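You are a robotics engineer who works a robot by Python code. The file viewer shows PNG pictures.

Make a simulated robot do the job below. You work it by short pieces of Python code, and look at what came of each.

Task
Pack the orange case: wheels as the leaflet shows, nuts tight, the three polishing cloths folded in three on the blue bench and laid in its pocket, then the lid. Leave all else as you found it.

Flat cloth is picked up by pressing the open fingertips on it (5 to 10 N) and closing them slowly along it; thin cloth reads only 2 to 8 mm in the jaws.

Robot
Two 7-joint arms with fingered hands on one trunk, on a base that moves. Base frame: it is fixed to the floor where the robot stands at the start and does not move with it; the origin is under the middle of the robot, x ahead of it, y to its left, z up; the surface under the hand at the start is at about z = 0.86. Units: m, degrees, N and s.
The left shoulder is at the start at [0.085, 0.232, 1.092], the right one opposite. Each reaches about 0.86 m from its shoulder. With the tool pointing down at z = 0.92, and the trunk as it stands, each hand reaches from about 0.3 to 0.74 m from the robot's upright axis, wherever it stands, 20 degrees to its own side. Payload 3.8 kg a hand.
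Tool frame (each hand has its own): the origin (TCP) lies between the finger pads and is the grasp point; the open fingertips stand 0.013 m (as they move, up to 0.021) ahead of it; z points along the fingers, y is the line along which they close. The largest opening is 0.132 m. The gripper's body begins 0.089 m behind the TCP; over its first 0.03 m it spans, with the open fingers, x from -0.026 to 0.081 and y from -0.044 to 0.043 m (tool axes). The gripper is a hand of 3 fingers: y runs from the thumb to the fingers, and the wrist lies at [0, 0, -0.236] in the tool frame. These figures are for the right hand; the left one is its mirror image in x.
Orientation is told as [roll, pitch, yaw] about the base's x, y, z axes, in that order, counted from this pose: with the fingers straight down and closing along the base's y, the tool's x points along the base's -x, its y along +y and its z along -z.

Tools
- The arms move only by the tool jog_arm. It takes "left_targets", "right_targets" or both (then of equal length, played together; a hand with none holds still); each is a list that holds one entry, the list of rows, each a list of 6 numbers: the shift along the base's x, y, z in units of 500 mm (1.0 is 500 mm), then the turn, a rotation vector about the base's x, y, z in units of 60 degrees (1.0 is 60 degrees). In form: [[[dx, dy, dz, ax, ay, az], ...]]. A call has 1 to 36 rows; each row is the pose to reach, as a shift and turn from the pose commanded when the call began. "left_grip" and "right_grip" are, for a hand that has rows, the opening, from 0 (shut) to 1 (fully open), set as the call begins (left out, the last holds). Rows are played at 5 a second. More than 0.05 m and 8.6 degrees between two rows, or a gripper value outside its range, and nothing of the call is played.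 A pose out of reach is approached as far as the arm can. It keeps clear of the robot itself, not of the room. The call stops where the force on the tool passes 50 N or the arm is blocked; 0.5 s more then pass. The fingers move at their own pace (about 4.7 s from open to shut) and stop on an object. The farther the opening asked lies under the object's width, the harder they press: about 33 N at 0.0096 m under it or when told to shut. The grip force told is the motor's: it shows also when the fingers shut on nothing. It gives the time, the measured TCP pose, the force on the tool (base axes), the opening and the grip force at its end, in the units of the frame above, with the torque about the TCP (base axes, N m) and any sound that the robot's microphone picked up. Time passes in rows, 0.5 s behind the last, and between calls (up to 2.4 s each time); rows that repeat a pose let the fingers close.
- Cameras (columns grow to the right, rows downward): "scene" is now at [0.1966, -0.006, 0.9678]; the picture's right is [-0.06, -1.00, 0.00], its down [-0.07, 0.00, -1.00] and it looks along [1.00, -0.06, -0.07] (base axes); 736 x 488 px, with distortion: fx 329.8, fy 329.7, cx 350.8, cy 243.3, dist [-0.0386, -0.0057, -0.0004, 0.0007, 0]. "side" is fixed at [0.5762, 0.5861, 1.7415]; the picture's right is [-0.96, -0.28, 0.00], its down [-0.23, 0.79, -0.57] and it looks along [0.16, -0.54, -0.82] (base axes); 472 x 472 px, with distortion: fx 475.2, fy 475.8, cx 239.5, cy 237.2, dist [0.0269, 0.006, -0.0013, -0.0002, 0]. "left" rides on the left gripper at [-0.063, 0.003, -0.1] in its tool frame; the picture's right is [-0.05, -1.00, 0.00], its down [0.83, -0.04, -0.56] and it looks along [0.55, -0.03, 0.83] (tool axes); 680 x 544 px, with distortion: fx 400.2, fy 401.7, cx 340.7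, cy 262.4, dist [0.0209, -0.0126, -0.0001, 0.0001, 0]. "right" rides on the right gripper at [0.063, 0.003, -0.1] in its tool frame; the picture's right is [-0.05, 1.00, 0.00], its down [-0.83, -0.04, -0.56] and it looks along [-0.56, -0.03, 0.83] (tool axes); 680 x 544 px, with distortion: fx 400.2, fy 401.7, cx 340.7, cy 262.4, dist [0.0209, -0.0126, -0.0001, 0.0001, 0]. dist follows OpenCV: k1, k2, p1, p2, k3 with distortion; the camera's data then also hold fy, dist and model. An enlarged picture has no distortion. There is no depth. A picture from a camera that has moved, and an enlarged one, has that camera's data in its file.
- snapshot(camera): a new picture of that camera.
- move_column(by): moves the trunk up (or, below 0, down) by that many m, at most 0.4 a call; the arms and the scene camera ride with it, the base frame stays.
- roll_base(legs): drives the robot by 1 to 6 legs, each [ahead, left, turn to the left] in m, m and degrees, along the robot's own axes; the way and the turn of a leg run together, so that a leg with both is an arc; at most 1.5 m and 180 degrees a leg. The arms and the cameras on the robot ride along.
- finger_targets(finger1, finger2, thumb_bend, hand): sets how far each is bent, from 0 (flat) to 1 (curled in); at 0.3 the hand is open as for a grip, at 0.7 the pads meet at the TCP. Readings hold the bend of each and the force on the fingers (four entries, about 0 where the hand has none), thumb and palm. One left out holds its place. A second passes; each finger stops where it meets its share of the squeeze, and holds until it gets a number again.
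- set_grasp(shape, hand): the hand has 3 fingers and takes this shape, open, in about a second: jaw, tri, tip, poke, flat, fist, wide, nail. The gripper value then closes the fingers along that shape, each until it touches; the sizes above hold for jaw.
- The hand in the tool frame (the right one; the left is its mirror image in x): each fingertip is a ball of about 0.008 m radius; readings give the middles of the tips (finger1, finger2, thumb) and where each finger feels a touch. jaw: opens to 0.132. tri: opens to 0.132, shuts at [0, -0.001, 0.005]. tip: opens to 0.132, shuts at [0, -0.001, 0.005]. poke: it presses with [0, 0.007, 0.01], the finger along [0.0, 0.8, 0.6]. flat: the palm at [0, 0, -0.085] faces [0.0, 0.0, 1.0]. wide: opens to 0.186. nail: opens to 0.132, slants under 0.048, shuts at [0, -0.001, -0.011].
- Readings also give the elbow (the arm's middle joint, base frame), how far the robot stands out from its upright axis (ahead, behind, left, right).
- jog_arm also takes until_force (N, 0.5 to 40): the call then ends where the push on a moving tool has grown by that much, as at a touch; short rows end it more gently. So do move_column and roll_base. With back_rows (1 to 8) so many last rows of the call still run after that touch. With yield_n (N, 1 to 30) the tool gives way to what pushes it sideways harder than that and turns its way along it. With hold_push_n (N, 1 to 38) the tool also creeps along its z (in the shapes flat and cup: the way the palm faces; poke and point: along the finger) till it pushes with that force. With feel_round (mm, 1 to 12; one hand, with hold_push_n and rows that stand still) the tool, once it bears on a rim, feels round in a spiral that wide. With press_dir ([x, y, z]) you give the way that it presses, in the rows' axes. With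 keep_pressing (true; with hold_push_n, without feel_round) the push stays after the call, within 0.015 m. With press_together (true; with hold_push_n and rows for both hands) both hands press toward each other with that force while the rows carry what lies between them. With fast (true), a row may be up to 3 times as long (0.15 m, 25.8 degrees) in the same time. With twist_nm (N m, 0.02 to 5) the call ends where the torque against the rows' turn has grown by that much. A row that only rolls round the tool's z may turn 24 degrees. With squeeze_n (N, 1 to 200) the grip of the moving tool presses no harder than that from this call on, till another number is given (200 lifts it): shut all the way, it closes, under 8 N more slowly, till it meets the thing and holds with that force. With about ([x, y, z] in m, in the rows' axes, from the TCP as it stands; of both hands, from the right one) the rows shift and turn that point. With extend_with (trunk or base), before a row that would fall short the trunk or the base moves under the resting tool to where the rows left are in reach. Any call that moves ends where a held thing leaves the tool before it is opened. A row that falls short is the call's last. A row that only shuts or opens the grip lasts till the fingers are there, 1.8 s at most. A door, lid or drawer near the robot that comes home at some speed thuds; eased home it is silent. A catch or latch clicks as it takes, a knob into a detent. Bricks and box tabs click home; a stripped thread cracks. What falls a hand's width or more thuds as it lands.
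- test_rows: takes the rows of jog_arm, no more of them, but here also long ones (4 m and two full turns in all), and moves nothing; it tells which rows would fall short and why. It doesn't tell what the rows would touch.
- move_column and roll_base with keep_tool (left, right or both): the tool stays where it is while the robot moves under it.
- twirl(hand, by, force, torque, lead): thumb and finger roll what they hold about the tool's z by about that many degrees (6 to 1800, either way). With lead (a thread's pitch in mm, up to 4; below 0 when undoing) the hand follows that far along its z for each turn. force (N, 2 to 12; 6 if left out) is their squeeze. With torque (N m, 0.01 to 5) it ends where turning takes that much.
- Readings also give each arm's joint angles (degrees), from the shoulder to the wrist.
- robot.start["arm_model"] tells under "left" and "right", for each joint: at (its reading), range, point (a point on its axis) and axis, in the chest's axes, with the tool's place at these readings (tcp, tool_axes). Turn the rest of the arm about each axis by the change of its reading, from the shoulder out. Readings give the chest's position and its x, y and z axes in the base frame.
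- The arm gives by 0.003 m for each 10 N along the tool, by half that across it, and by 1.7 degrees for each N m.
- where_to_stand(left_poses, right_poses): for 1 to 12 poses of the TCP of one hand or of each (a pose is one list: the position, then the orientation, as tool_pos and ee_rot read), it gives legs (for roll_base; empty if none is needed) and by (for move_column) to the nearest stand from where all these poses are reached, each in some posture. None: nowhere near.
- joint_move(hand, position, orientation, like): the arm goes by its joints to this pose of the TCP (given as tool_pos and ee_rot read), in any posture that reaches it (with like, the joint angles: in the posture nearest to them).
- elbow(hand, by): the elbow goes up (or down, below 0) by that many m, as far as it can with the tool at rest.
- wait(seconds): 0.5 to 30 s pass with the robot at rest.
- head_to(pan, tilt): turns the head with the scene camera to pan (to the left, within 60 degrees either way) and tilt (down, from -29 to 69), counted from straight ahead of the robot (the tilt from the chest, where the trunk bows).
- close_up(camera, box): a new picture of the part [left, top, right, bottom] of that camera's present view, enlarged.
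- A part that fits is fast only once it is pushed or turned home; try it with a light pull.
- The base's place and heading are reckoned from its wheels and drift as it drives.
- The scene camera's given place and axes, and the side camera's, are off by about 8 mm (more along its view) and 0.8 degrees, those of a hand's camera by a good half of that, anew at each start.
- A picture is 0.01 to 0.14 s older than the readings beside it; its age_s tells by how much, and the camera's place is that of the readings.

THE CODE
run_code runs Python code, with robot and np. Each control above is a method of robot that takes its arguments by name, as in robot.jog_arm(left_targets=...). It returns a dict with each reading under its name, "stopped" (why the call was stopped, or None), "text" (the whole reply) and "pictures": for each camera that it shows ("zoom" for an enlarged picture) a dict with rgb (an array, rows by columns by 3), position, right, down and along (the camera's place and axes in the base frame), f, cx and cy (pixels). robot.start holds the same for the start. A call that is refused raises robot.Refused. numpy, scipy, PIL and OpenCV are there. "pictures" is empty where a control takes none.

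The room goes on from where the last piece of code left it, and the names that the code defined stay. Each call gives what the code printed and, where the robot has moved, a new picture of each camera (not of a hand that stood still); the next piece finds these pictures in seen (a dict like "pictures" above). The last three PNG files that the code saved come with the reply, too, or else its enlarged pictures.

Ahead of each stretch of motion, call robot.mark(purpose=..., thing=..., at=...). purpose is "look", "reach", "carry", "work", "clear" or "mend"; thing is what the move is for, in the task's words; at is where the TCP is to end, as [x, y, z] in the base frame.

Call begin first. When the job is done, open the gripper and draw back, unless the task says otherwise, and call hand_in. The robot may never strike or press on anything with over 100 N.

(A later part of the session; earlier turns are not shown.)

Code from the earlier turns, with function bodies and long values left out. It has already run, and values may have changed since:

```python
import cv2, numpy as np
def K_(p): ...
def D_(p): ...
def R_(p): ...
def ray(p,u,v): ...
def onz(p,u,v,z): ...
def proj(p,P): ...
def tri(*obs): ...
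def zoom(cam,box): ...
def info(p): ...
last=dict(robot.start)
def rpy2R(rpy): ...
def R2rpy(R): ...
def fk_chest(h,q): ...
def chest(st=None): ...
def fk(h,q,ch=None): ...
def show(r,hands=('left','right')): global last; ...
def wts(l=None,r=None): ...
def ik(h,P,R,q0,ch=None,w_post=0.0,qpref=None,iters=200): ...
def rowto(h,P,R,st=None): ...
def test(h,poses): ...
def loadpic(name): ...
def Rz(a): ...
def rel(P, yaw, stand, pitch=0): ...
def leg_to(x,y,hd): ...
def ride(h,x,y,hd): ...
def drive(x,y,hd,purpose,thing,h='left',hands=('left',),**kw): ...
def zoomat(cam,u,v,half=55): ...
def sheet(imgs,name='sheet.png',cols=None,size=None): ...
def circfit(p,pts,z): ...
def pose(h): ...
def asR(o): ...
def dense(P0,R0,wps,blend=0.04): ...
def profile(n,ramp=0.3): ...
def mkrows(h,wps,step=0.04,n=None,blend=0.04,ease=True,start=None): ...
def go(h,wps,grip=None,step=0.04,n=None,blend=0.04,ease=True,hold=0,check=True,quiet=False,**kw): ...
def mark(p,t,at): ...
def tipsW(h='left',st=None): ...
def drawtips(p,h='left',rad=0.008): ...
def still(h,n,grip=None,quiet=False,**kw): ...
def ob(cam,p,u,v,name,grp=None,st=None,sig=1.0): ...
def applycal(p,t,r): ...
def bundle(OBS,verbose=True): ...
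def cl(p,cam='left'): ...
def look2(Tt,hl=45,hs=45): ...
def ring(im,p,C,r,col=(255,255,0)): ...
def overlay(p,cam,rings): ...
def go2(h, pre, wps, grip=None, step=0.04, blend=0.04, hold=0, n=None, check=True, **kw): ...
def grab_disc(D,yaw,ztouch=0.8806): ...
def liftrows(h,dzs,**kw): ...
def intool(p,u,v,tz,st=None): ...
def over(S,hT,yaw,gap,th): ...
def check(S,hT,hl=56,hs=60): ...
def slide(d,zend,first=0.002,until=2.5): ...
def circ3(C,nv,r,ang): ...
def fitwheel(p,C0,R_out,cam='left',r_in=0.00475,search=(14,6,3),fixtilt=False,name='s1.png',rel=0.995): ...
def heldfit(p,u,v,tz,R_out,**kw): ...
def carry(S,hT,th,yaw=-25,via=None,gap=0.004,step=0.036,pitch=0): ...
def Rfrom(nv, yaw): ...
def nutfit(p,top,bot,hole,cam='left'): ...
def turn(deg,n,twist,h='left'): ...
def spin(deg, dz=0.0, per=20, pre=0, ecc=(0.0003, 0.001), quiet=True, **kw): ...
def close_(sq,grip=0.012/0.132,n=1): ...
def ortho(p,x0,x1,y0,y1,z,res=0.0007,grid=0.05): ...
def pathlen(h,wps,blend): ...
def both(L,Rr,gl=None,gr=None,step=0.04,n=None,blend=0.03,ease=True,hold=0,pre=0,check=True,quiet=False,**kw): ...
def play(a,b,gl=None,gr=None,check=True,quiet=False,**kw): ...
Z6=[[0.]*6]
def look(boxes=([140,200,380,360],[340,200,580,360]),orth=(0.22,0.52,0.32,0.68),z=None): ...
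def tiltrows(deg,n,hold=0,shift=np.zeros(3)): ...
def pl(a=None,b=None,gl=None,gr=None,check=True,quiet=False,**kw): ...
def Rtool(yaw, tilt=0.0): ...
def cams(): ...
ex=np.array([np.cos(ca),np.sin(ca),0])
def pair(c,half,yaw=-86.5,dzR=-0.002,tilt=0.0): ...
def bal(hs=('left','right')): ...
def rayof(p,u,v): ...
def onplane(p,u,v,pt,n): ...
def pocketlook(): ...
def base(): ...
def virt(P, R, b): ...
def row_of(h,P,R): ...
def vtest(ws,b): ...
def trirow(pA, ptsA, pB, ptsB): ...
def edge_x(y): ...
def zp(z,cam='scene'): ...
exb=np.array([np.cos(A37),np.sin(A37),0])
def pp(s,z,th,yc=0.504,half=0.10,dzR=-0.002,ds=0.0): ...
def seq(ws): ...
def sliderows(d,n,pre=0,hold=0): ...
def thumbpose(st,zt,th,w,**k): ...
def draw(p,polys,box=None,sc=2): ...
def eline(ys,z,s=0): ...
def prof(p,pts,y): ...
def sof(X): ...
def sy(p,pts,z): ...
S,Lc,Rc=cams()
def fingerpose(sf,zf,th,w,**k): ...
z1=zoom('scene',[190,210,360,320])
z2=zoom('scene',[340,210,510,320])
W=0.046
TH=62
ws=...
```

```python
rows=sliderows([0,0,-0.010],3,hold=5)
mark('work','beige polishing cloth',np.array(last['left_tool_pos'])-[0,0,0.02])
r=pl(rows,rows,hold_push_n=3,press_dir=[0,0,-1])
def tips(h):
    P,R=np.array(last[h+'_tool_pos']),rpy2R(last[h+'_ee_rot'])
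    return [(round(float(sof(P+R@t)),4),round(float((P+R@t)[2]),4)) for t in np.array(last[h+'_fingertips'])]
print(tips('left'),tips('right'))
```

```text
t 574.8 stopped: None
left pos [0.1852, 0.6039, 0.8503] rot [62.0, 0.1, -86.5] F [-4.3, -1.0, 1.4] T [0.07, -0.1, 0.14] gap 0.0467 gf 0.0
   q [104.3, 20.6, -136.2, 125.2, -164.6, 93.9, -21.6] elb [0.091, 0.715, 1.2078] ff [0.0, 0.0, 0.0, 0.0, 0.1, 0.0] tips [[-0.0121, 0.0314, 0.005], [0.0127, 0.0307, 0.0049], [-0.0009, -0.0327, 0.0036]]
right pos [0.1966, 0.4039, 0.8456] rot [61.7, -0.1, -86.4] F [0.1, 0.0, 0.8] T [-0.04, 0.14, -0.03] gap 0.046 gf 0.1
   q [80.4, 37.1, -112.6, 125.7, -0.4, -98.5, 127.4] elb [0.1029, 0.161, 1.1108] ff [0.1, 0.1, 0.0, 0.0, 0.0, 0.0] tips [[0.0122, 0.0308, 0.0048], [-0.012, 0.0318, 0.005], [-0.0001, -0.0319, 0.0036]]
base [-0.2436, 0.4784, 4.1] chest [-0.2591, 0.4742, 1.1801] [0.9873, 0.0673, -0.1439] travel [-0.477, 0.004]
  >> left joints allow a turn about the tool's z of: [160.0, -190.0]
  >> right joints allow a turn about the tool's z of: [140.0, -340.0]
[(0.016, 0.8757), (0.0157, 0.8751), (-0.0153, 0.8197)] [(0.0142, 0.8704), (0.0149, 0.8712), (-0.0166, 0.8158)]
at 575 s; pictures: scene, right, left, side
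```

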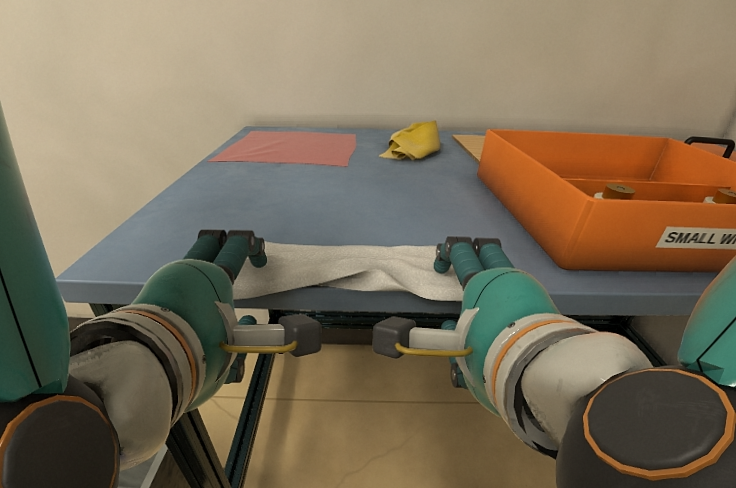

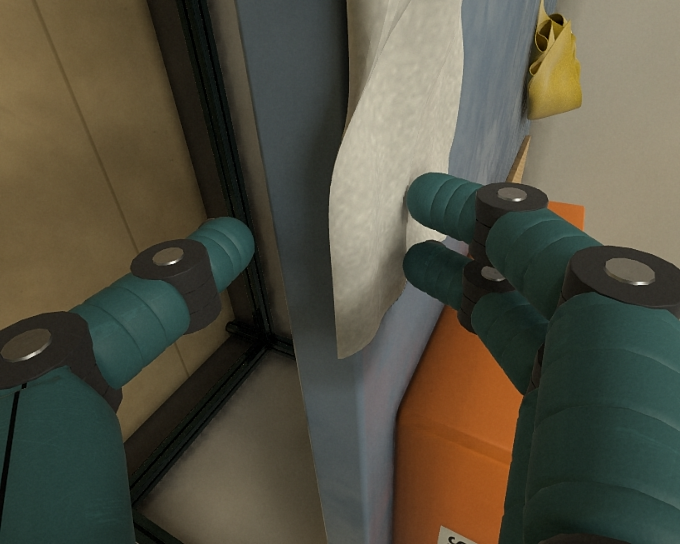

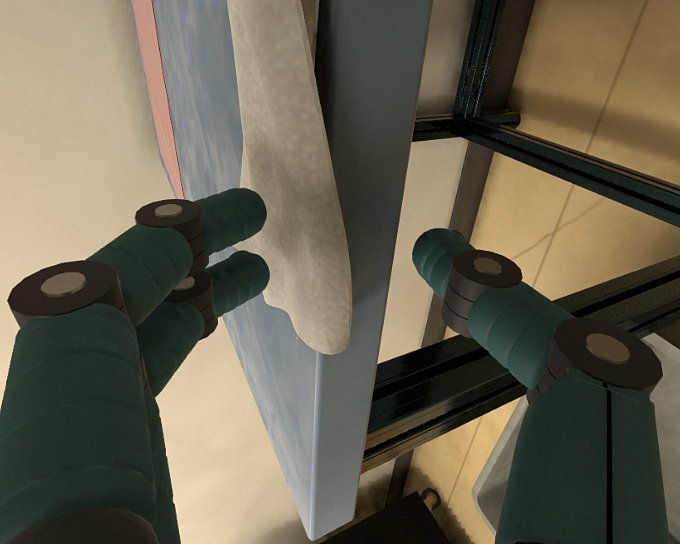

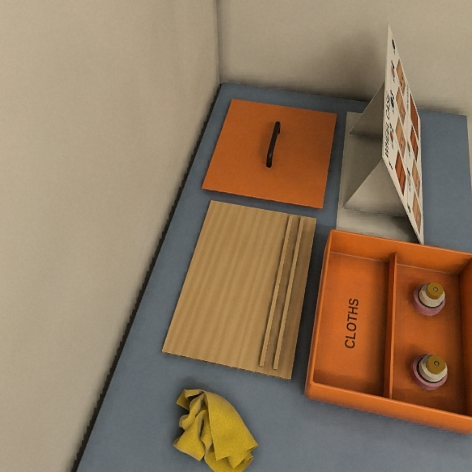

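```python
r=pl([Z6]*7,[Z6]*7,hold_push_n=4.5,press_dir=[0,0,-1])
print(tips('left'),tips('right'))
```

```text
Traceback (most recent call last):
  File "code196", line 1, in <module>
    r=pl([Z6]*7,[Z6]*7,hold_push_n=4.5,press_dir=[0,0,-1])
  File "code113", line 3, in pl
    if a is not None: args['left_targets']=[[list(map(float,x)) for x in a]]
                                             ~~~~^^^^^^^^^^^^^^
TypeError: float() argument must be a string or a real number, not 'list'
at 575 s; pictures: none, as the robot has not moved
```

```python
r=pl(Z6*7,Z6*7,hold_push_n=4.5,press_dir=[0,0,-1])
print(tips('left'),tips('right'))
```

```text
t 576.5 stopped: None
left pos [0.1853, 0.6041, 0.8464] rot [62.1, 0.1, -86.5] F [-4.4, -1.2, 1.6] T [0.07, -0.07, 0.15] gap 0.0467 gf 0.0
   q [104.0, 19.9, -136.8, 124.5, -164.7, 93.8, -21.0] elb [0.0908, 0.7128, 1.2049] ff [0.0, 0.1, 0.1, 0.1, 0.0, 0.1] tips [[-0.0121, 0.0314, 0.005], [0.0127, 0.0307, 0.0049], [-0.0009, -0.0327, 0.0036]]
right pos [0.1968, 0.4039, 0.8386] rot [61.7, -0.1, -86.4] F [-0.1, 0.0, 2.0] T [-0.04, 0.13, -0.06] gap 0.0465 gf 0.1
   q [79.5, 36.7, -112.9, 124.6, -1.3, -98.2, 127.6] elb [0.1021, 0.1619, 1.1059] ff [0.0, 0.0, 0.0, 0.1, 0.1, 0.1] tips [[0.0122, 0.0308, 0.0048], [-0.0117, 0.0315, 0.0055], [-0.0001, -0.0319, 0.0036]]
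base [-0.2436, 0.4784, 4.1] chest [-0.2592, 0.4742, 1.1801] [0.9873, 0.0673, -0.1437] travel [-0.477, 0.004]
  >> left joints allow a turn about the tool's z of: [160.0, -190.0]
  >> right joints allow a turn about the tool's z of: [140.0, -340.0]
[(0.0161, 0.8718), (0.0158, 0.8713), (-0.0151, 0.8158)] [(0.0144, 0.8634), (0.0154, 0.8637), (-0.0164, 0.8088)]
at 577 s; pictures: scene, right, left, side
```

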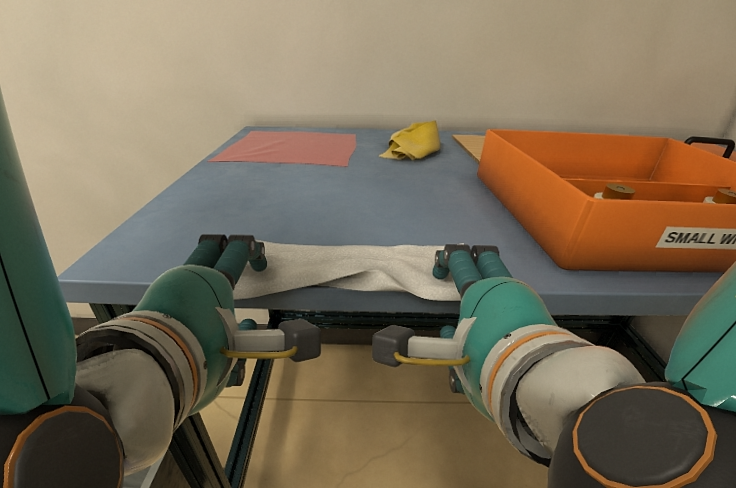

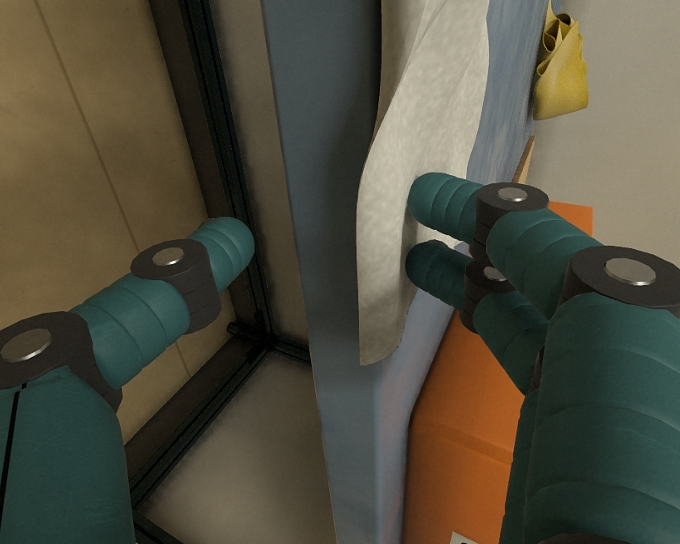

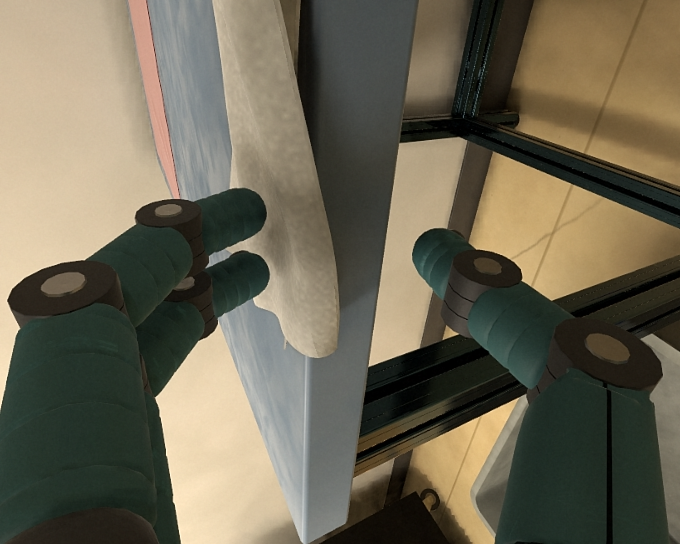

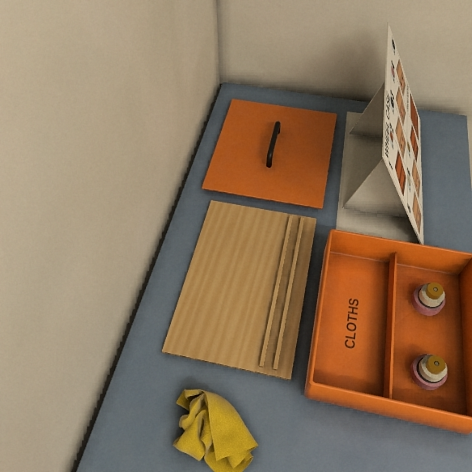

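```python
def rows_of(h,poses): return [row_of(h,p,R) for p,R in poses]
n=8; PL=[];PR=[]
for k in range(1,n+1):
    f=k/n; w=0.0465-0.042*f
    PL.append(fingerpose(0.016-0.018*f,max(0.8645,0.8715-0.0027*k),62,w,dzR=0)[0])
    PR.append(fingerpose(0.015-0.017*f,0.8628,62,w,dzR=0)[1])
a=rows_of('left',PL); b=rows_of('right',PR)
print(np.round(np.array(a)[:,:3]*500,1).T); print(np.round(np.array(b)[:,:3]*500,1).T)
mark('work','beige polishing cloth',PL[-1][0])
r=play(a+[a[-1]]*3,b+[b[-1]]*3,gl=0,gr=0,squeeze_n=14)
print(tips('left'),tips('right'))
```

```text
[[-1.  -2.  -3.  -4.1 -5.1 -6.1 -7.1 -8.1]
 [-0.6 -0.6 -0.7 -0.8 -0.8 -0.9 -1.  -1. ]
 [-0.4 -0.7 -0.   2.3  4.6  6.9  9.3 11.6]]
[[-0.5 -1.4 -2.3 -3.2 -4.  -4.9 -5.8 -6.7]
 [-0.  -0.1 -0.1 -0.2 -0.2 -0.3 -0.4 -0.4]
 [ 1.4  3.8  6.1  8.4 10.7 13.  15.4 17.7]]
t 579.2 stopped: None
left pos [0.177, 0.6026, 0.8604] rot [62.5, 0.0, -85.9] F [-2.9, -1.0, 7.8] T [0.05, -0.22, 0.12] gap 0.0 gf 14.2
   q [105.7, 19.4, -136.2, 127.0, -162.6, 95.6, -19.8] elb [0.0901, 0.706, 1.216] ff [0.0, 0.0, 0.0, 0.0, 0.1, 0.0] tips [[-0.0121, 0.01, 0.0072], [0.0117, 0.0108, 0.0052], [-0.0004, -0.0056, 0.0044]]
right pos [0.1876, 0.4034, 0.8586] rot [62.3, -0.1, -86.4] F [-4.9, -1.0, 7.8] T [-0.05, 0.22, 0.01] gap 0.0 gf 13.9
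   q [80.2, 37.5, -111.8, 128.3, -0.7, -101.0, 126.6] elb [0.102, 0.1591, 1.1129] ff [0.1, 0.0, 0.0, 0.0, 7.1, 0.0] tips [[0.0127, 0.0098, 0.0071], [-0.0119, 0.0097, 0.0058], [-0.0003, -0.0057, 0.0044]]
base [-0.2436, 0.4784, 4.1] chest [-0.2609, 0.474, 1.1806] [0.9879, 0.0673, -0.1396] travel [-0.477, 0.004]
  >> right_touch: [-, -, [0.0045, -0.0081, 0.0148]]
  >> left joints allow a turn about the tool's z of: [170.0, -190.0]
  >> right joints allow a turn about the tool's z of: [140.0, -350.0]
[(-0.0003, 0.8659), (-0.0018, 0.8676), (-0.01, 0.8534)] [(-0.0028, 0.864), (-0.004, 0.8645), (-0.0124, 0.8515)]
at 579 s; pictures: scene, right, left, side
```

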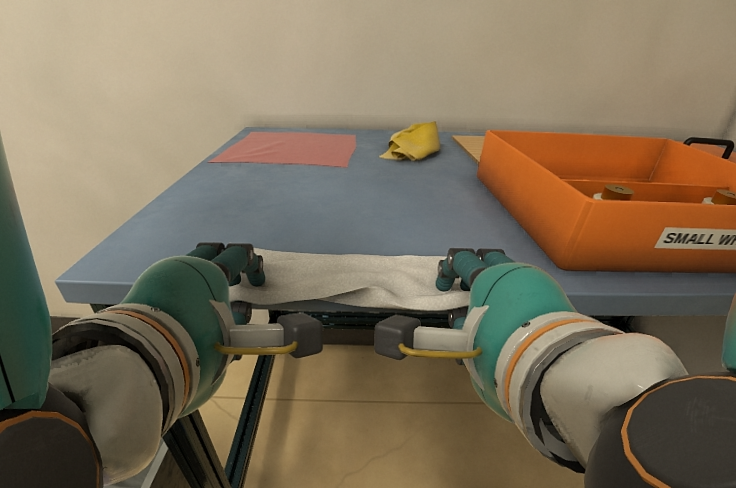

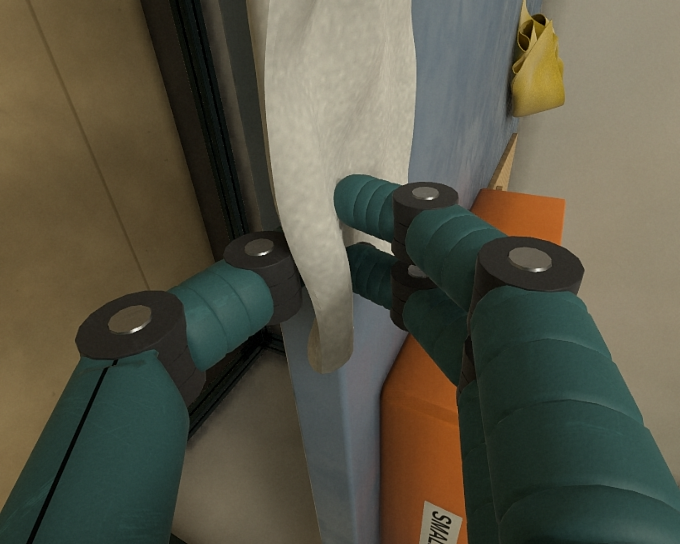

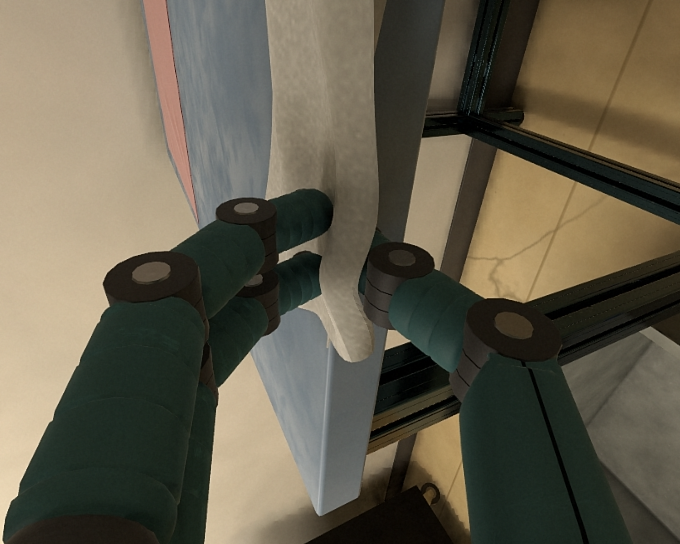

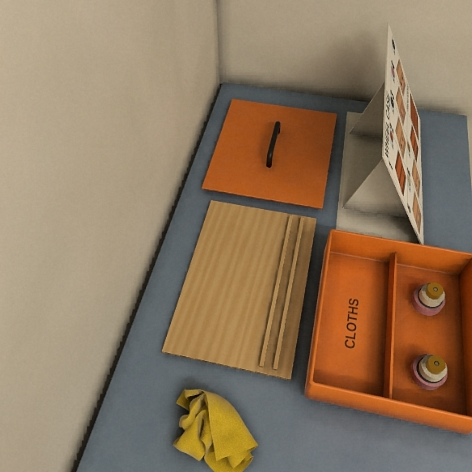

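```python
ws=[pp(-0.017,0.872,62,dzR=-0.001),pp(-0.005,0.92,55),pp(0.035,0.99,38),pp(0.065,1.03,30)]
mark('carry','beige polishing cloth',ws[-1][0][0])
r=both(*seq(ws),step=0.026,blend=0.02,hold=1)
z1=zoom('scene',[150,20,370,170]); z2=zoom('scene',[330,20,550,170]); sheet([z1,z2],'a_sheet.png',cols=2)
```

```text
t 582.7 stopped: None
left pos [0.2532, 0.6091, 1.027] rot [29.5, -0.1, -86.6] F [-1.9, -3.0, 0.8] T [0.09, -0.25, 0.06] gap 0.0 gf 13.9
   q [136.4, 47.7, -125.6, 113.7, -95.0, 44.7, -88.0] elb [0.001, 0.8029, 1.4081] ff [0.0, 0.0, 0.1, 0.0, 0.0, 0.1] tips [[-0.0117, 0.0088, 0.0065], [0.0111, 0.0085, 0.0065], [-0.0004, -0.0056, 0.0044]]
right pos [0.2683, 0.4086, 1.0257] rot [30.1, 0.0, -86.3] F [0.0, 2.5, 0.4] T [-0.03, 0.07, -0.05] gap 0.0 gf 13.6
   q [105.6, 55.6, -86.5, 114.4, 71.6, -74.4, 86.4] elb [0.084, 0.114, 1.2841] ff [0.1, 0.0, 0.0, 0.1, 0.1, 0.0] tips [[0.012, 0.0085, 0.0058], [-0.0117, 0.0072, 0.0061], [-0.0002, -0.0051, 0.0036]]
base [-0.2436, 0.4784, 4.1] chest [-0.2591, 0.4743, 1.1802] [0.9875, 0.0673, -0.1426] travel [-0.477, 0.004]
  >> left joints allow a turn about the tool's z of: [80.0, -260.0]
  >> right joints allow a turn about the tool's z of: [90.0, -260.0]
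at 583 s; pictures: scene, right, left, side, a_sheet.png
```

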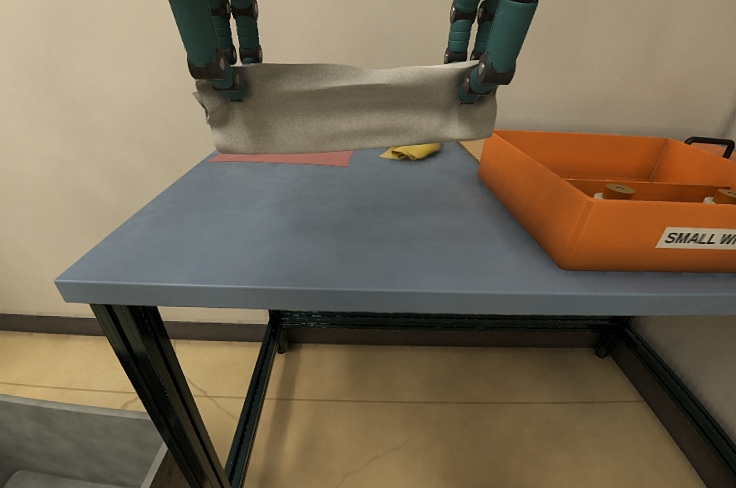

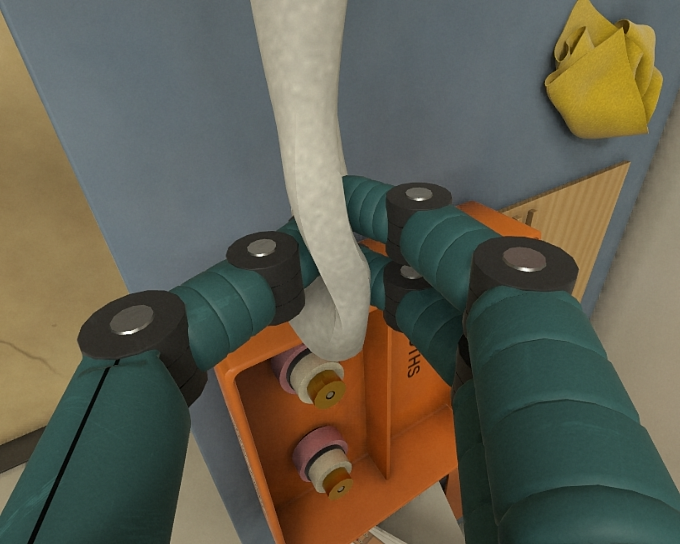

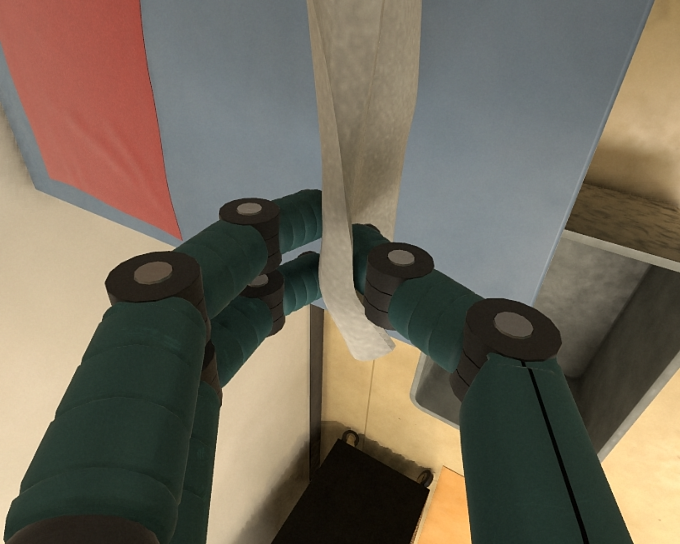

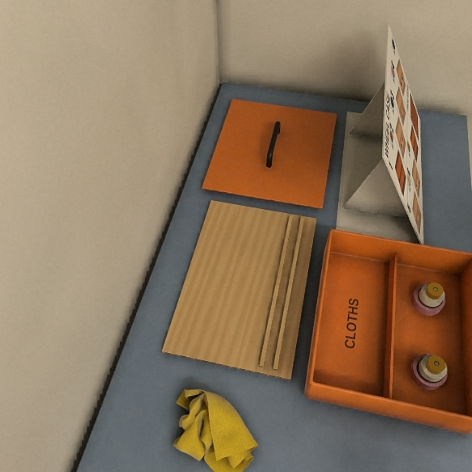

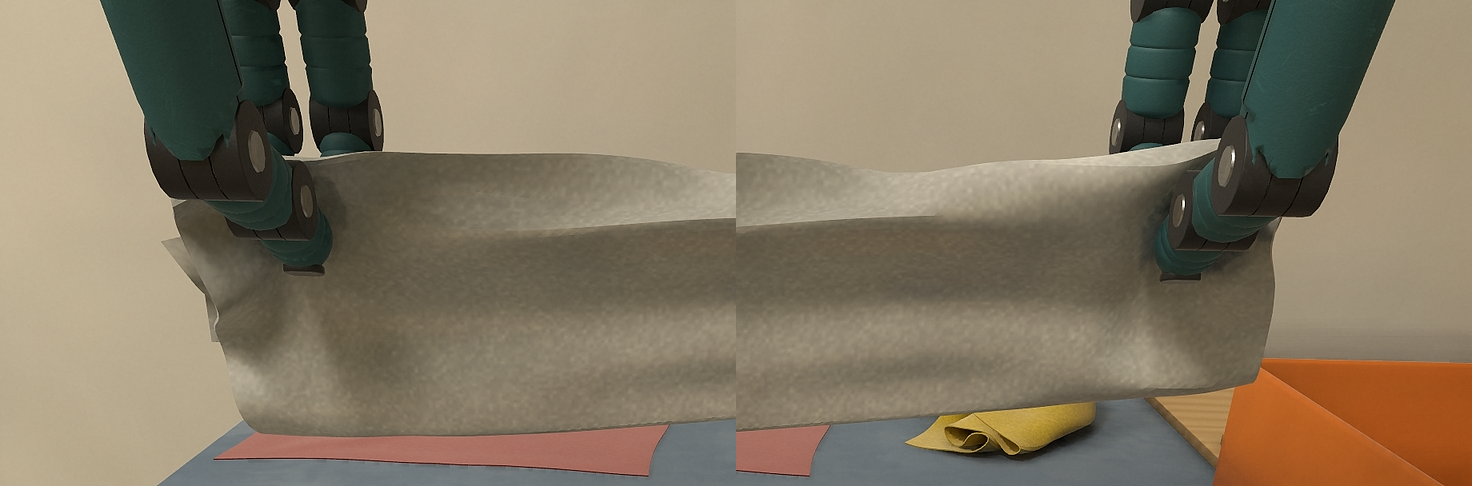

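```python
mark('carry','beige polishing cloth',[0.48,0.24,1.03])
r=robot.roll_base(legs=[list(map(float,leg_to(-0.015,0.108,3.5)))]); show(r)
```

```text
t 587.2 stopped: None
left pos [0.4785, 0.2322, 1.0261] rot [29.4, 0.0, -87.6] F [-2.1, -3.0, 0.9] T [0.1, -0.24, 0.07] gap 0.0 gf 13.8
   q [136.3, 47.6, -125.6, 113.6, -95.1, 44.7, -87.9] elb [0.23, 0.431, 1.4071] ff [0.1, 0.1, 0.1, 0.0, 0.0, 0.0] tips [[-0.0117, 0.0088, 0.0065], [0.0111, 0.0085, 0.0065], [-0.0004, -0.0056, 0.0044]]
right pos [0.4901, 0.0314, 1.0253] rot [30.0, 0.0, -87.4] F [0.3, 2.3, 0.3] T [-0.03, 0.1, -0.04] gap 0.0 gf 14.2
   q [105.6, 55.6, -86.5, 114.3, 71.6, -74.4, 86.4] elb [0.3011, -0.259, 1.2838] ff [0.1, 0.1, 0.1, 0.0, 0.0, 0.0] tips [[0.012, 0.0085, 0.0058], [-0.0117, 0.0072, 0.0061], [-0.0002, -0.0051, 0.0036]]
base [-0.0223, 0.111, 2.6] chest [-0.0361, 0.1069, 1.1803] [0.9885, 0.0496, -0.1427] travel [-0.477, 0.004]
at 587 s; pictures: scene, right, left, side
```

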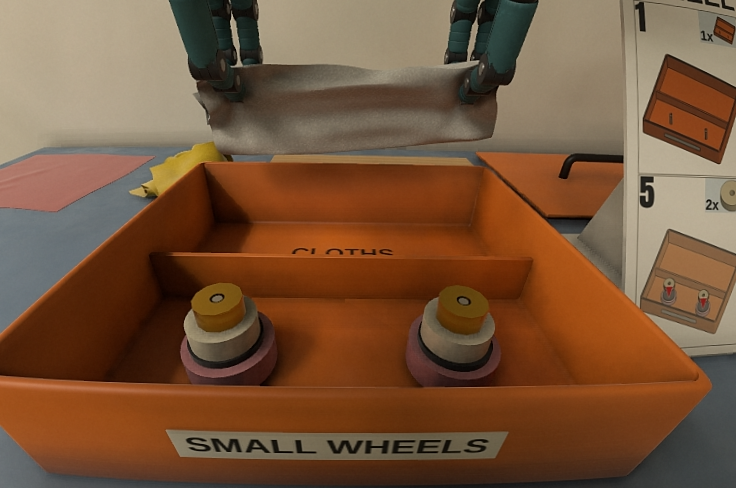

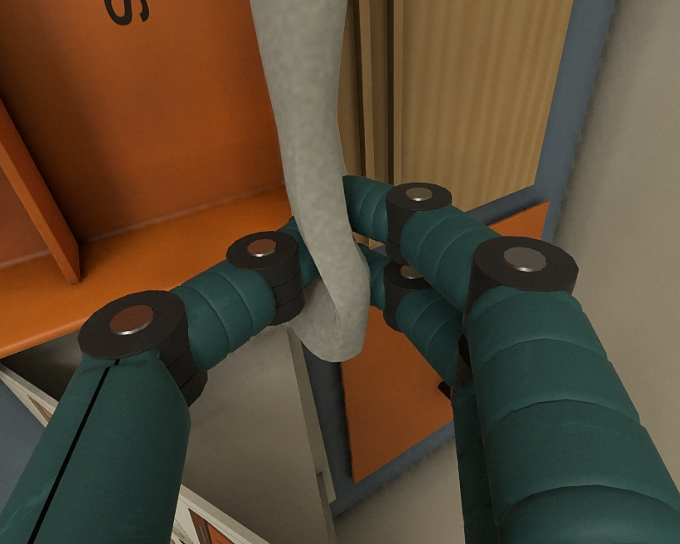

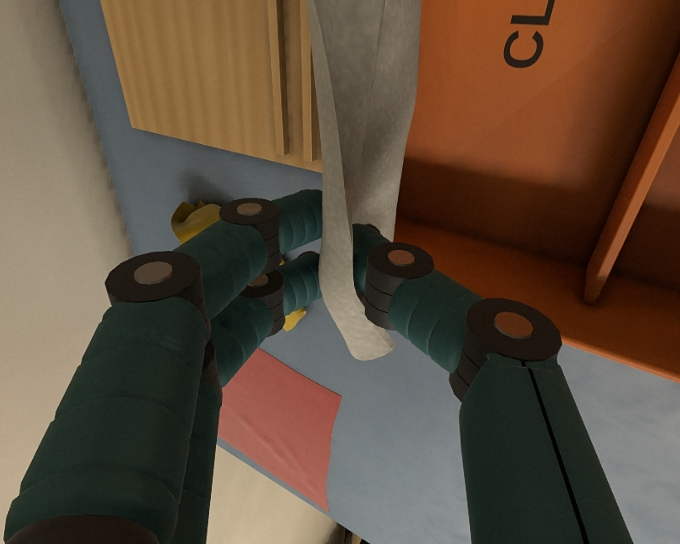

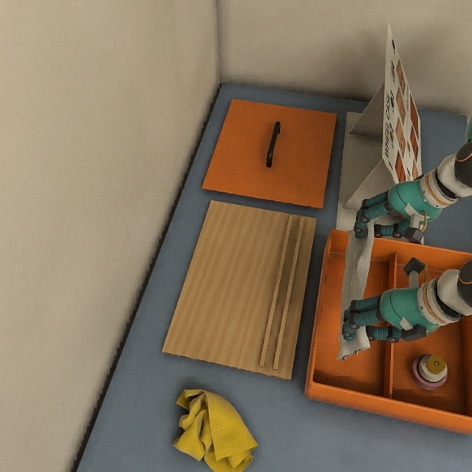

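```python
S,Lc,Rc=cams()
print('rim far',onz(S,205,163,0.942).round(4),onz(S,483,167,0.942).round(4))
print('div top far',onz(S,152,252,0.907).round(4),onz(S,531,258,0.907).round(4))
print('floor far',onz(S,217,222,0.8625).round(4),onz(S,470,226,0.8625).round(4))
print('rim near inner',onz(S,5,376,0.942).round(4),onz(S,698,378,0.942).round(4))
print('R div end',onz(Rc,68,282,0.907).round(4),onz(Rc,80,281,0.907).round(4),'floor',onz(Rc,80,241,0.8625).round(4),onz(Rc,283,186,0.8625).round(4))
print('L div end',onz(Lc,585,302,0.907).round(4),onz(Lc,596,305,0.907).round(4),'floor',onz(Lc,400,220,0.8625).round(4),onz(Lc,586,265,0.8625).round(4))
sc=[(220,152),(260,153),(320,152),(380,147),(440,142),(490,137)]
for X,e in trirow(Lc,[(396,215),(405,150),(416,100),(421,20)],S,sc): print('L',X.round(4),e)
for X,e in trirow(Rc,[(290,210),(278,130),(262,60),(252,5)],S,sc): print('R',X.round(4),e)
a=zoom('side',[310,200,420,380]); sheet([a],'a_sheet.png')
for u,v in [(196,95),(218,150),(496,90),(492,135)]: print((u,v),onplane(S,u,v,[0.487,0.13,1.0],ex).round(4))
```

```text
rim far [0.5176 0.2921 0.942 ] [ 0.5341 -0.0149  0.942 ]
div top far [0.3917 0.2907 0.907 ] [ 0.4058 -0.025   0.907 ]
floor far [0.5289 0.2984 0.8625] [ 0.5434 -0.019   0.8625]
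rim near inner [0.2457 0.2619 0.942 ] [ 0.2618 -0.0286  0.942 ]
R div end [ 0.4062 -0.0222  0.907 ] [ 0.411  -0.0233  0.907 ] floor [ 0.4123 -0.0222  0.8625] [ 0.5409 -0.0148  0.8625]
L div end [0.3883 0.2904 0.907 ] [0.3832 0.29   0.907 ] floor [0.5112 0.3016 0.8625] [0.3888 0.292  0.8625]
L [0.4809 0.2442 0.9655] 0.0
L [0.482  0.2152 0.9652] 0.0001
L [0.4808 0.1953 0.9665] 0.0001
L [0.4839 0.1706 0.9667] 0.0003
R [0.4977 0.0236 0.9797] 0.0001
R [0.4973 0.0542 0.9757] 0.0
R [0.4947 0.0767 0.9738] 0.0002
R [0.4939 0.0921 0.9722] 0.0001
(196, 95) [0.4786 0.2679 1.0169]
(218, 150) [0.4792 0.2571 0.9679]
(496, 90) [0.4948 0.0032 1.0251]
(492, 135) [ 0.4951 -0.0022  0.9858]
at 587 s; pictures: a_sheet.png
```

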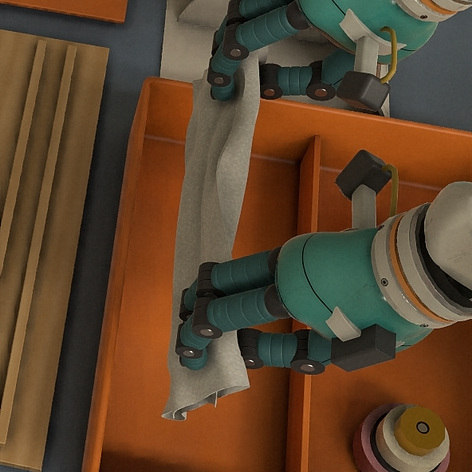

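```python
def intool(p,h,u,v,x):
    P,R=np.array(last[h+'_tool_pos']),rpy2R(last[h+'_ee_rot'])
    X=onplane(p,u,v,P+R[:,0]*x,R[:,0]); return (R.T@(X-P)).round(4)
print('finger kn1',intool(Rc,'right',420,194,0.0225),'rim',intool(Rc,'right',452,197,0.0225),'kn2',intool(Rc,'right',525,259,0.024),'rim',intool(Rc,'right',578,270,0.024))
print('thumb kn1',intool(Rc,'right',261,247,0.0105),'rim',intool(Rc,'right',226,255,0.0105),'kn2',intool(Rc,'right',131,319,0.012),'rim',intool(Rc,'right',78,335,0.012))
```

```text
finger kn1 [ 0.0225  0.024  -0.0141] rim [ 0.0225  0.0309 -0.0166] kn2 [ 0.024   0.0363 -0.0452] rim [ 0.024   0.0432 -0.049 ]
thumb kn1 [ 0.0105 -0.0155 -0.0152] rim [ 0.0105 -0.0237 -0.0183] kn2 [ 0.012  -0.0361 -0.0427] rim [ 0.012  -0.0444 -0.0466]
at 587 s; pictures: none, as the robot has not moved
```

```python
PY=0.136
def pk(x,z,th,half=0.1005,dzR=-0.002,y=None,yaw=-86.7,ds=0.0):
    y=PY if y is None else y
    L,R=pair([x,y+(x-0.465)*np.tan(np.radians(3.4)),z],half,yaw=yaw,dzR=dzR,tilt=-th)
    return (L[0]+ex*ds,L[1]),(R[0]-ex*ds,R[1])
ws=[pk(0.502,0.98,32),pk(0.502,0.928,32,dzR=-0.005),pk(0.490,0.907,29,dzR=-0.005),pk(0.475,0.893,26,dzR=-0.003),pk(0.467,0.886,23)]
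mark('carry','beige polishing cloth',ws[-1][0][0])
r=both(*seq(ws),step=0.016,blend=0.012,hold=1)
pocketlook()
```

```text
t 590.8 stopped: None
left pos [0.461, 0.2363, 0.8865] rot [23.2, 0.0, -86.7] F [-1.8, -2.0, 1.3] T [0.1, -0.24, 0.05] gap 0.0 gf 13.6
   q [118.6, 41.0, -125.6, 110.3, -109.9, 42.6, -76.4] elb [0.2861, 0.4221, 1.3189] ff [0.1, 0.0, 0.0, 0.1, 0.0, 0.1] tips [[-0.0117, 0.0088, 0.0065], [0.0111, 0.0085, 0.0065], [-0.0004, -0.0056, 0.0044]]
right pos [0.4729, 0.0367, 0.8838] rot [23.3, 0.1, -86.8] F [0.2, 1.0, 0.5] T [0.01, 0.07, -0.02] gap 0.0 gf 14.1
   q [92.5, 48.1, -92.3, 109.8, 61.6, -68.0, 89.8] elb [0.3209, -0.2431, 1.204] ff [0.0, 0.0, 0.0, 0.0, 0.0, 0.0] tips [[0.012, 0.0085, 0.0058], [-0.0117, 0.0072, 0.0061], [-0.0002, -0.0051, 0.0036]]
base [-0.0223, 0.1109, 2.6] chest [-0.0359, 0.1071, 1.1801] [0.9883, 0.0496, -0.1441] travel [-0.477, 0.004]
  >> left joints allow a turn about the tool's z of: [110.0, -310.0]
  >> right joints allow a turn about the tool's z of: [160.0, -290.0]
at 591 s; pictures: scene, right, left, side, a_sheet.png
```

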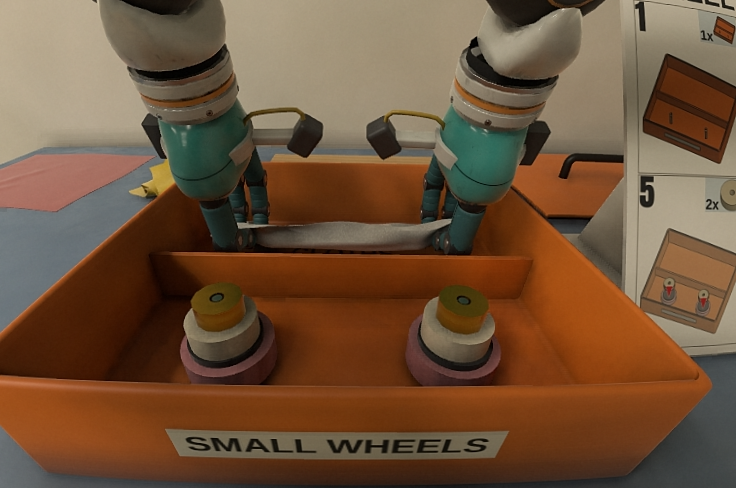

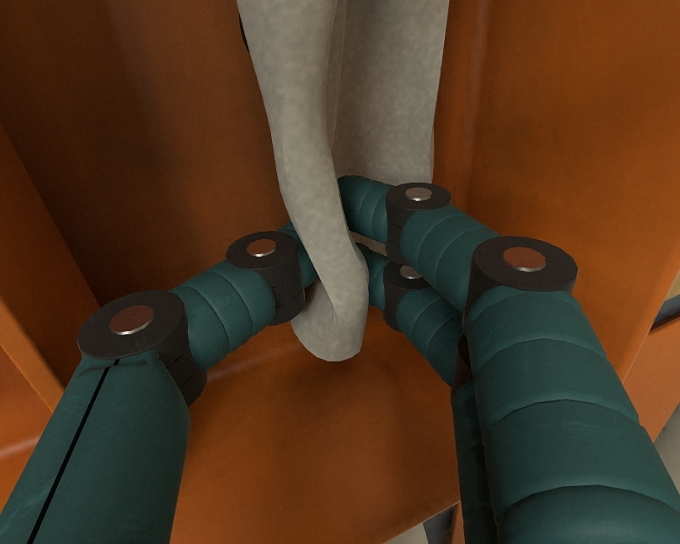

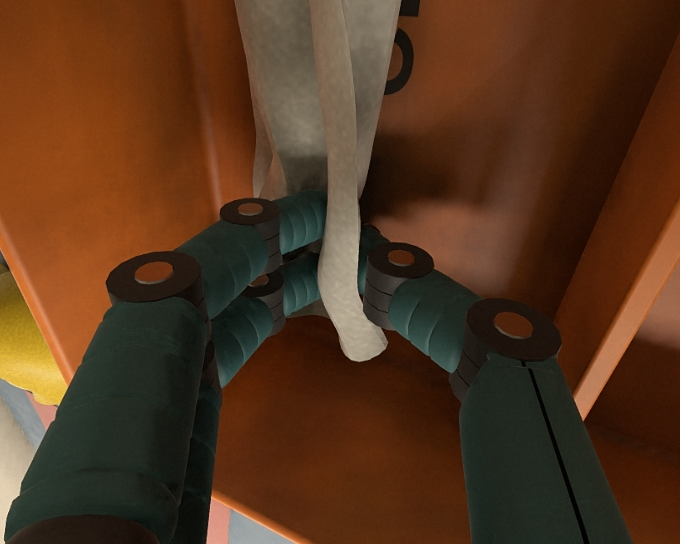

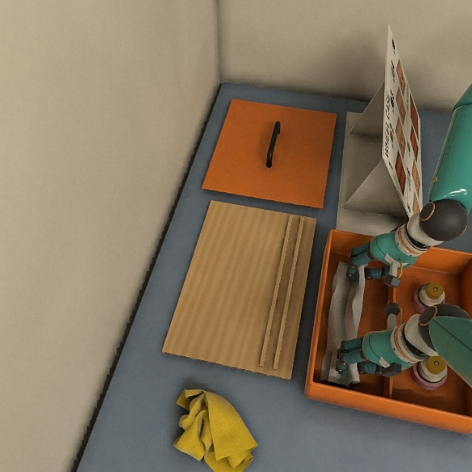

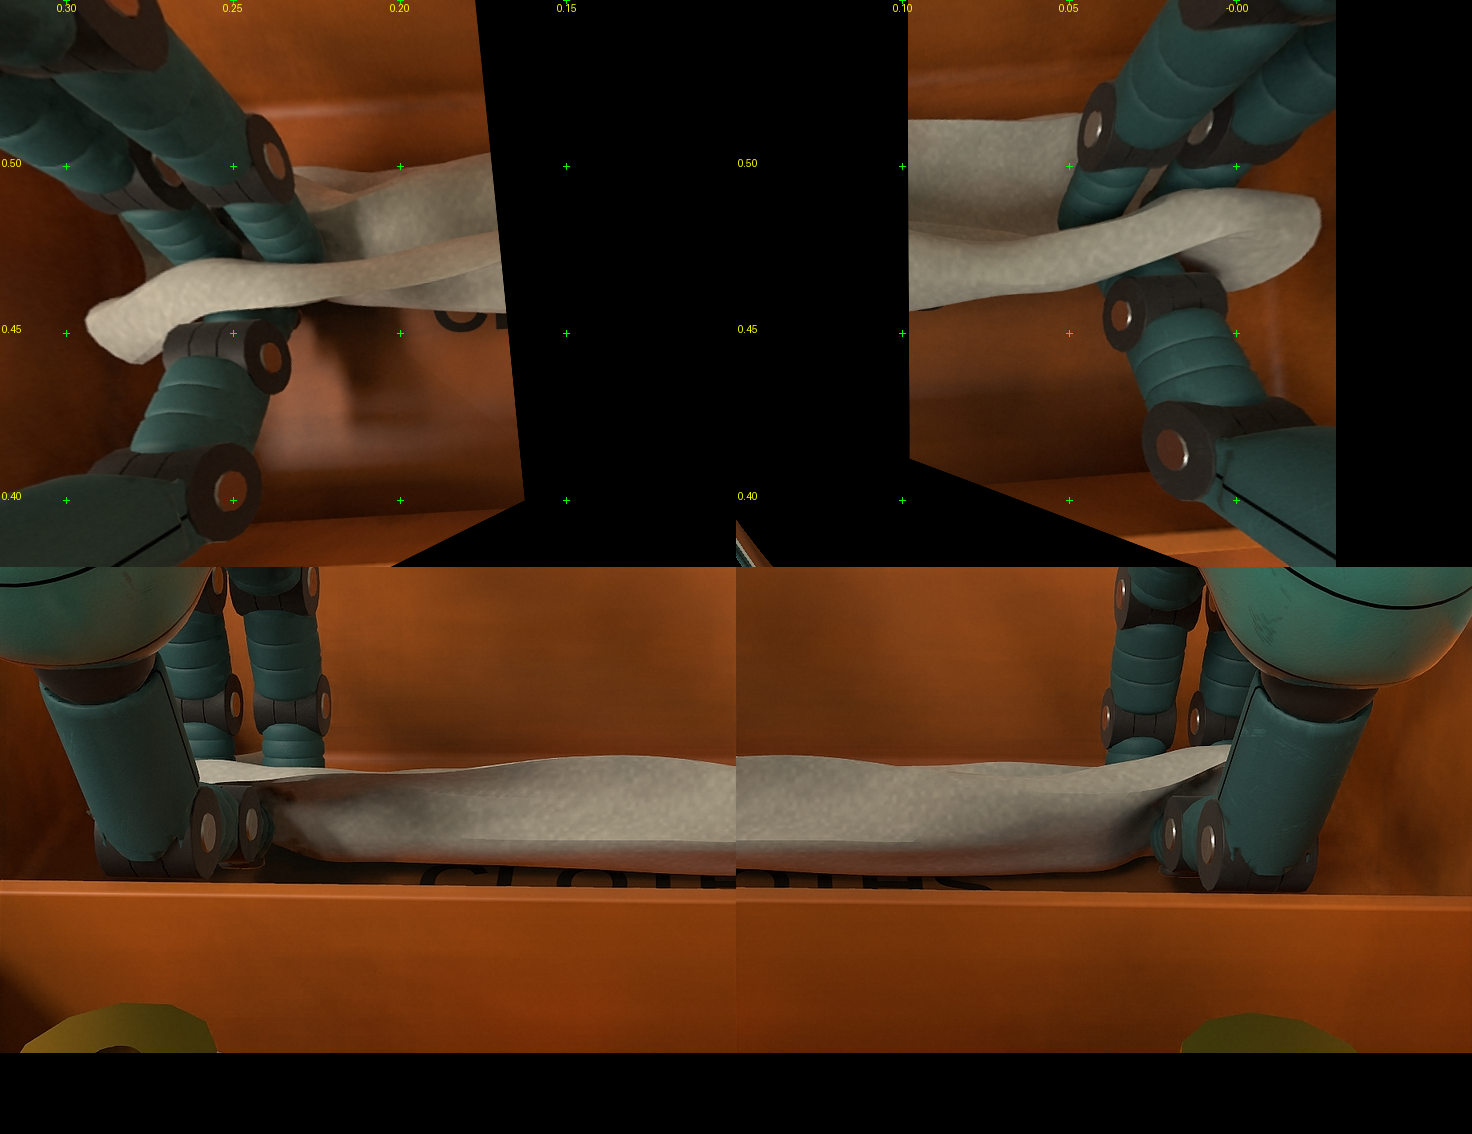

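```python
ws=[pk(0.459,0.903,24),pk(0.452,0.925,20),pk(0.455,0.945,12)]
mark('clear','beige polishing cloth',ws[-1][0][0])
r=both(*seq(ws),gl=0.026/0.132,gr=0.026/0.132,step=0.014,blend=0.01,pre=6,hold=1)
pocketlook()
```

```text
t 594.8 stopped: None
left pos [0.4492, 0.2351, 0.9453] rot [12.0, -0.2, -86.8] F [-1.1, -0.7, 0.7] T [0.1, -0.16, 0.03] gap 0.0255 gf 0.0
   q [122.5, 46.1, -119.6, 105.5, -79.9, 49.0, -103.9] elb [0.2671, 0.441, 1.3461] ff [0.0, 0.0, 0.0, 0.0, 0.0, 0.0] tips [[-0.0114, 0.021, 0.0053], [0.0121, 0.0202, 0.0049], [-0.0003, -0.0226, 0.0039]]
right pos [0.4607, 0.0345, 0.944] rot [11.7, 0.1, -86.6] F [0.1, 0.3, 0.5] T [-0.05, 0.04, -0.02] gap 0.026 gf 0.1
   q [98.2, 50.3, -87.1, 104.7, 84.3, -73.4, 76.1] elb [0.3171, -0.2441, 1.241] ff [0.1, 0.1, 0.0, 0.0, 0.1, 0.0] tips [[0.0123, 0.0209, 0.0046], [-0.0118, 0.0212, 0.0056], [-0.0001, -0.0223, 0.0051]]
base [-0.0223, 0.1109, 2.6] chest [-0.0365, 0.1071, 1.1805] [0.9888, 0.0496, -0.141] travel [-0.477, 0.004]
  >> left joints allow a turn about the tool's z of: [70.0, -290.0]
  >> right joints allow a turn about the tool's z of: [90.0, -240.0]
at 595 s; pictures: scene, right, left, side, a_sheet.png
```

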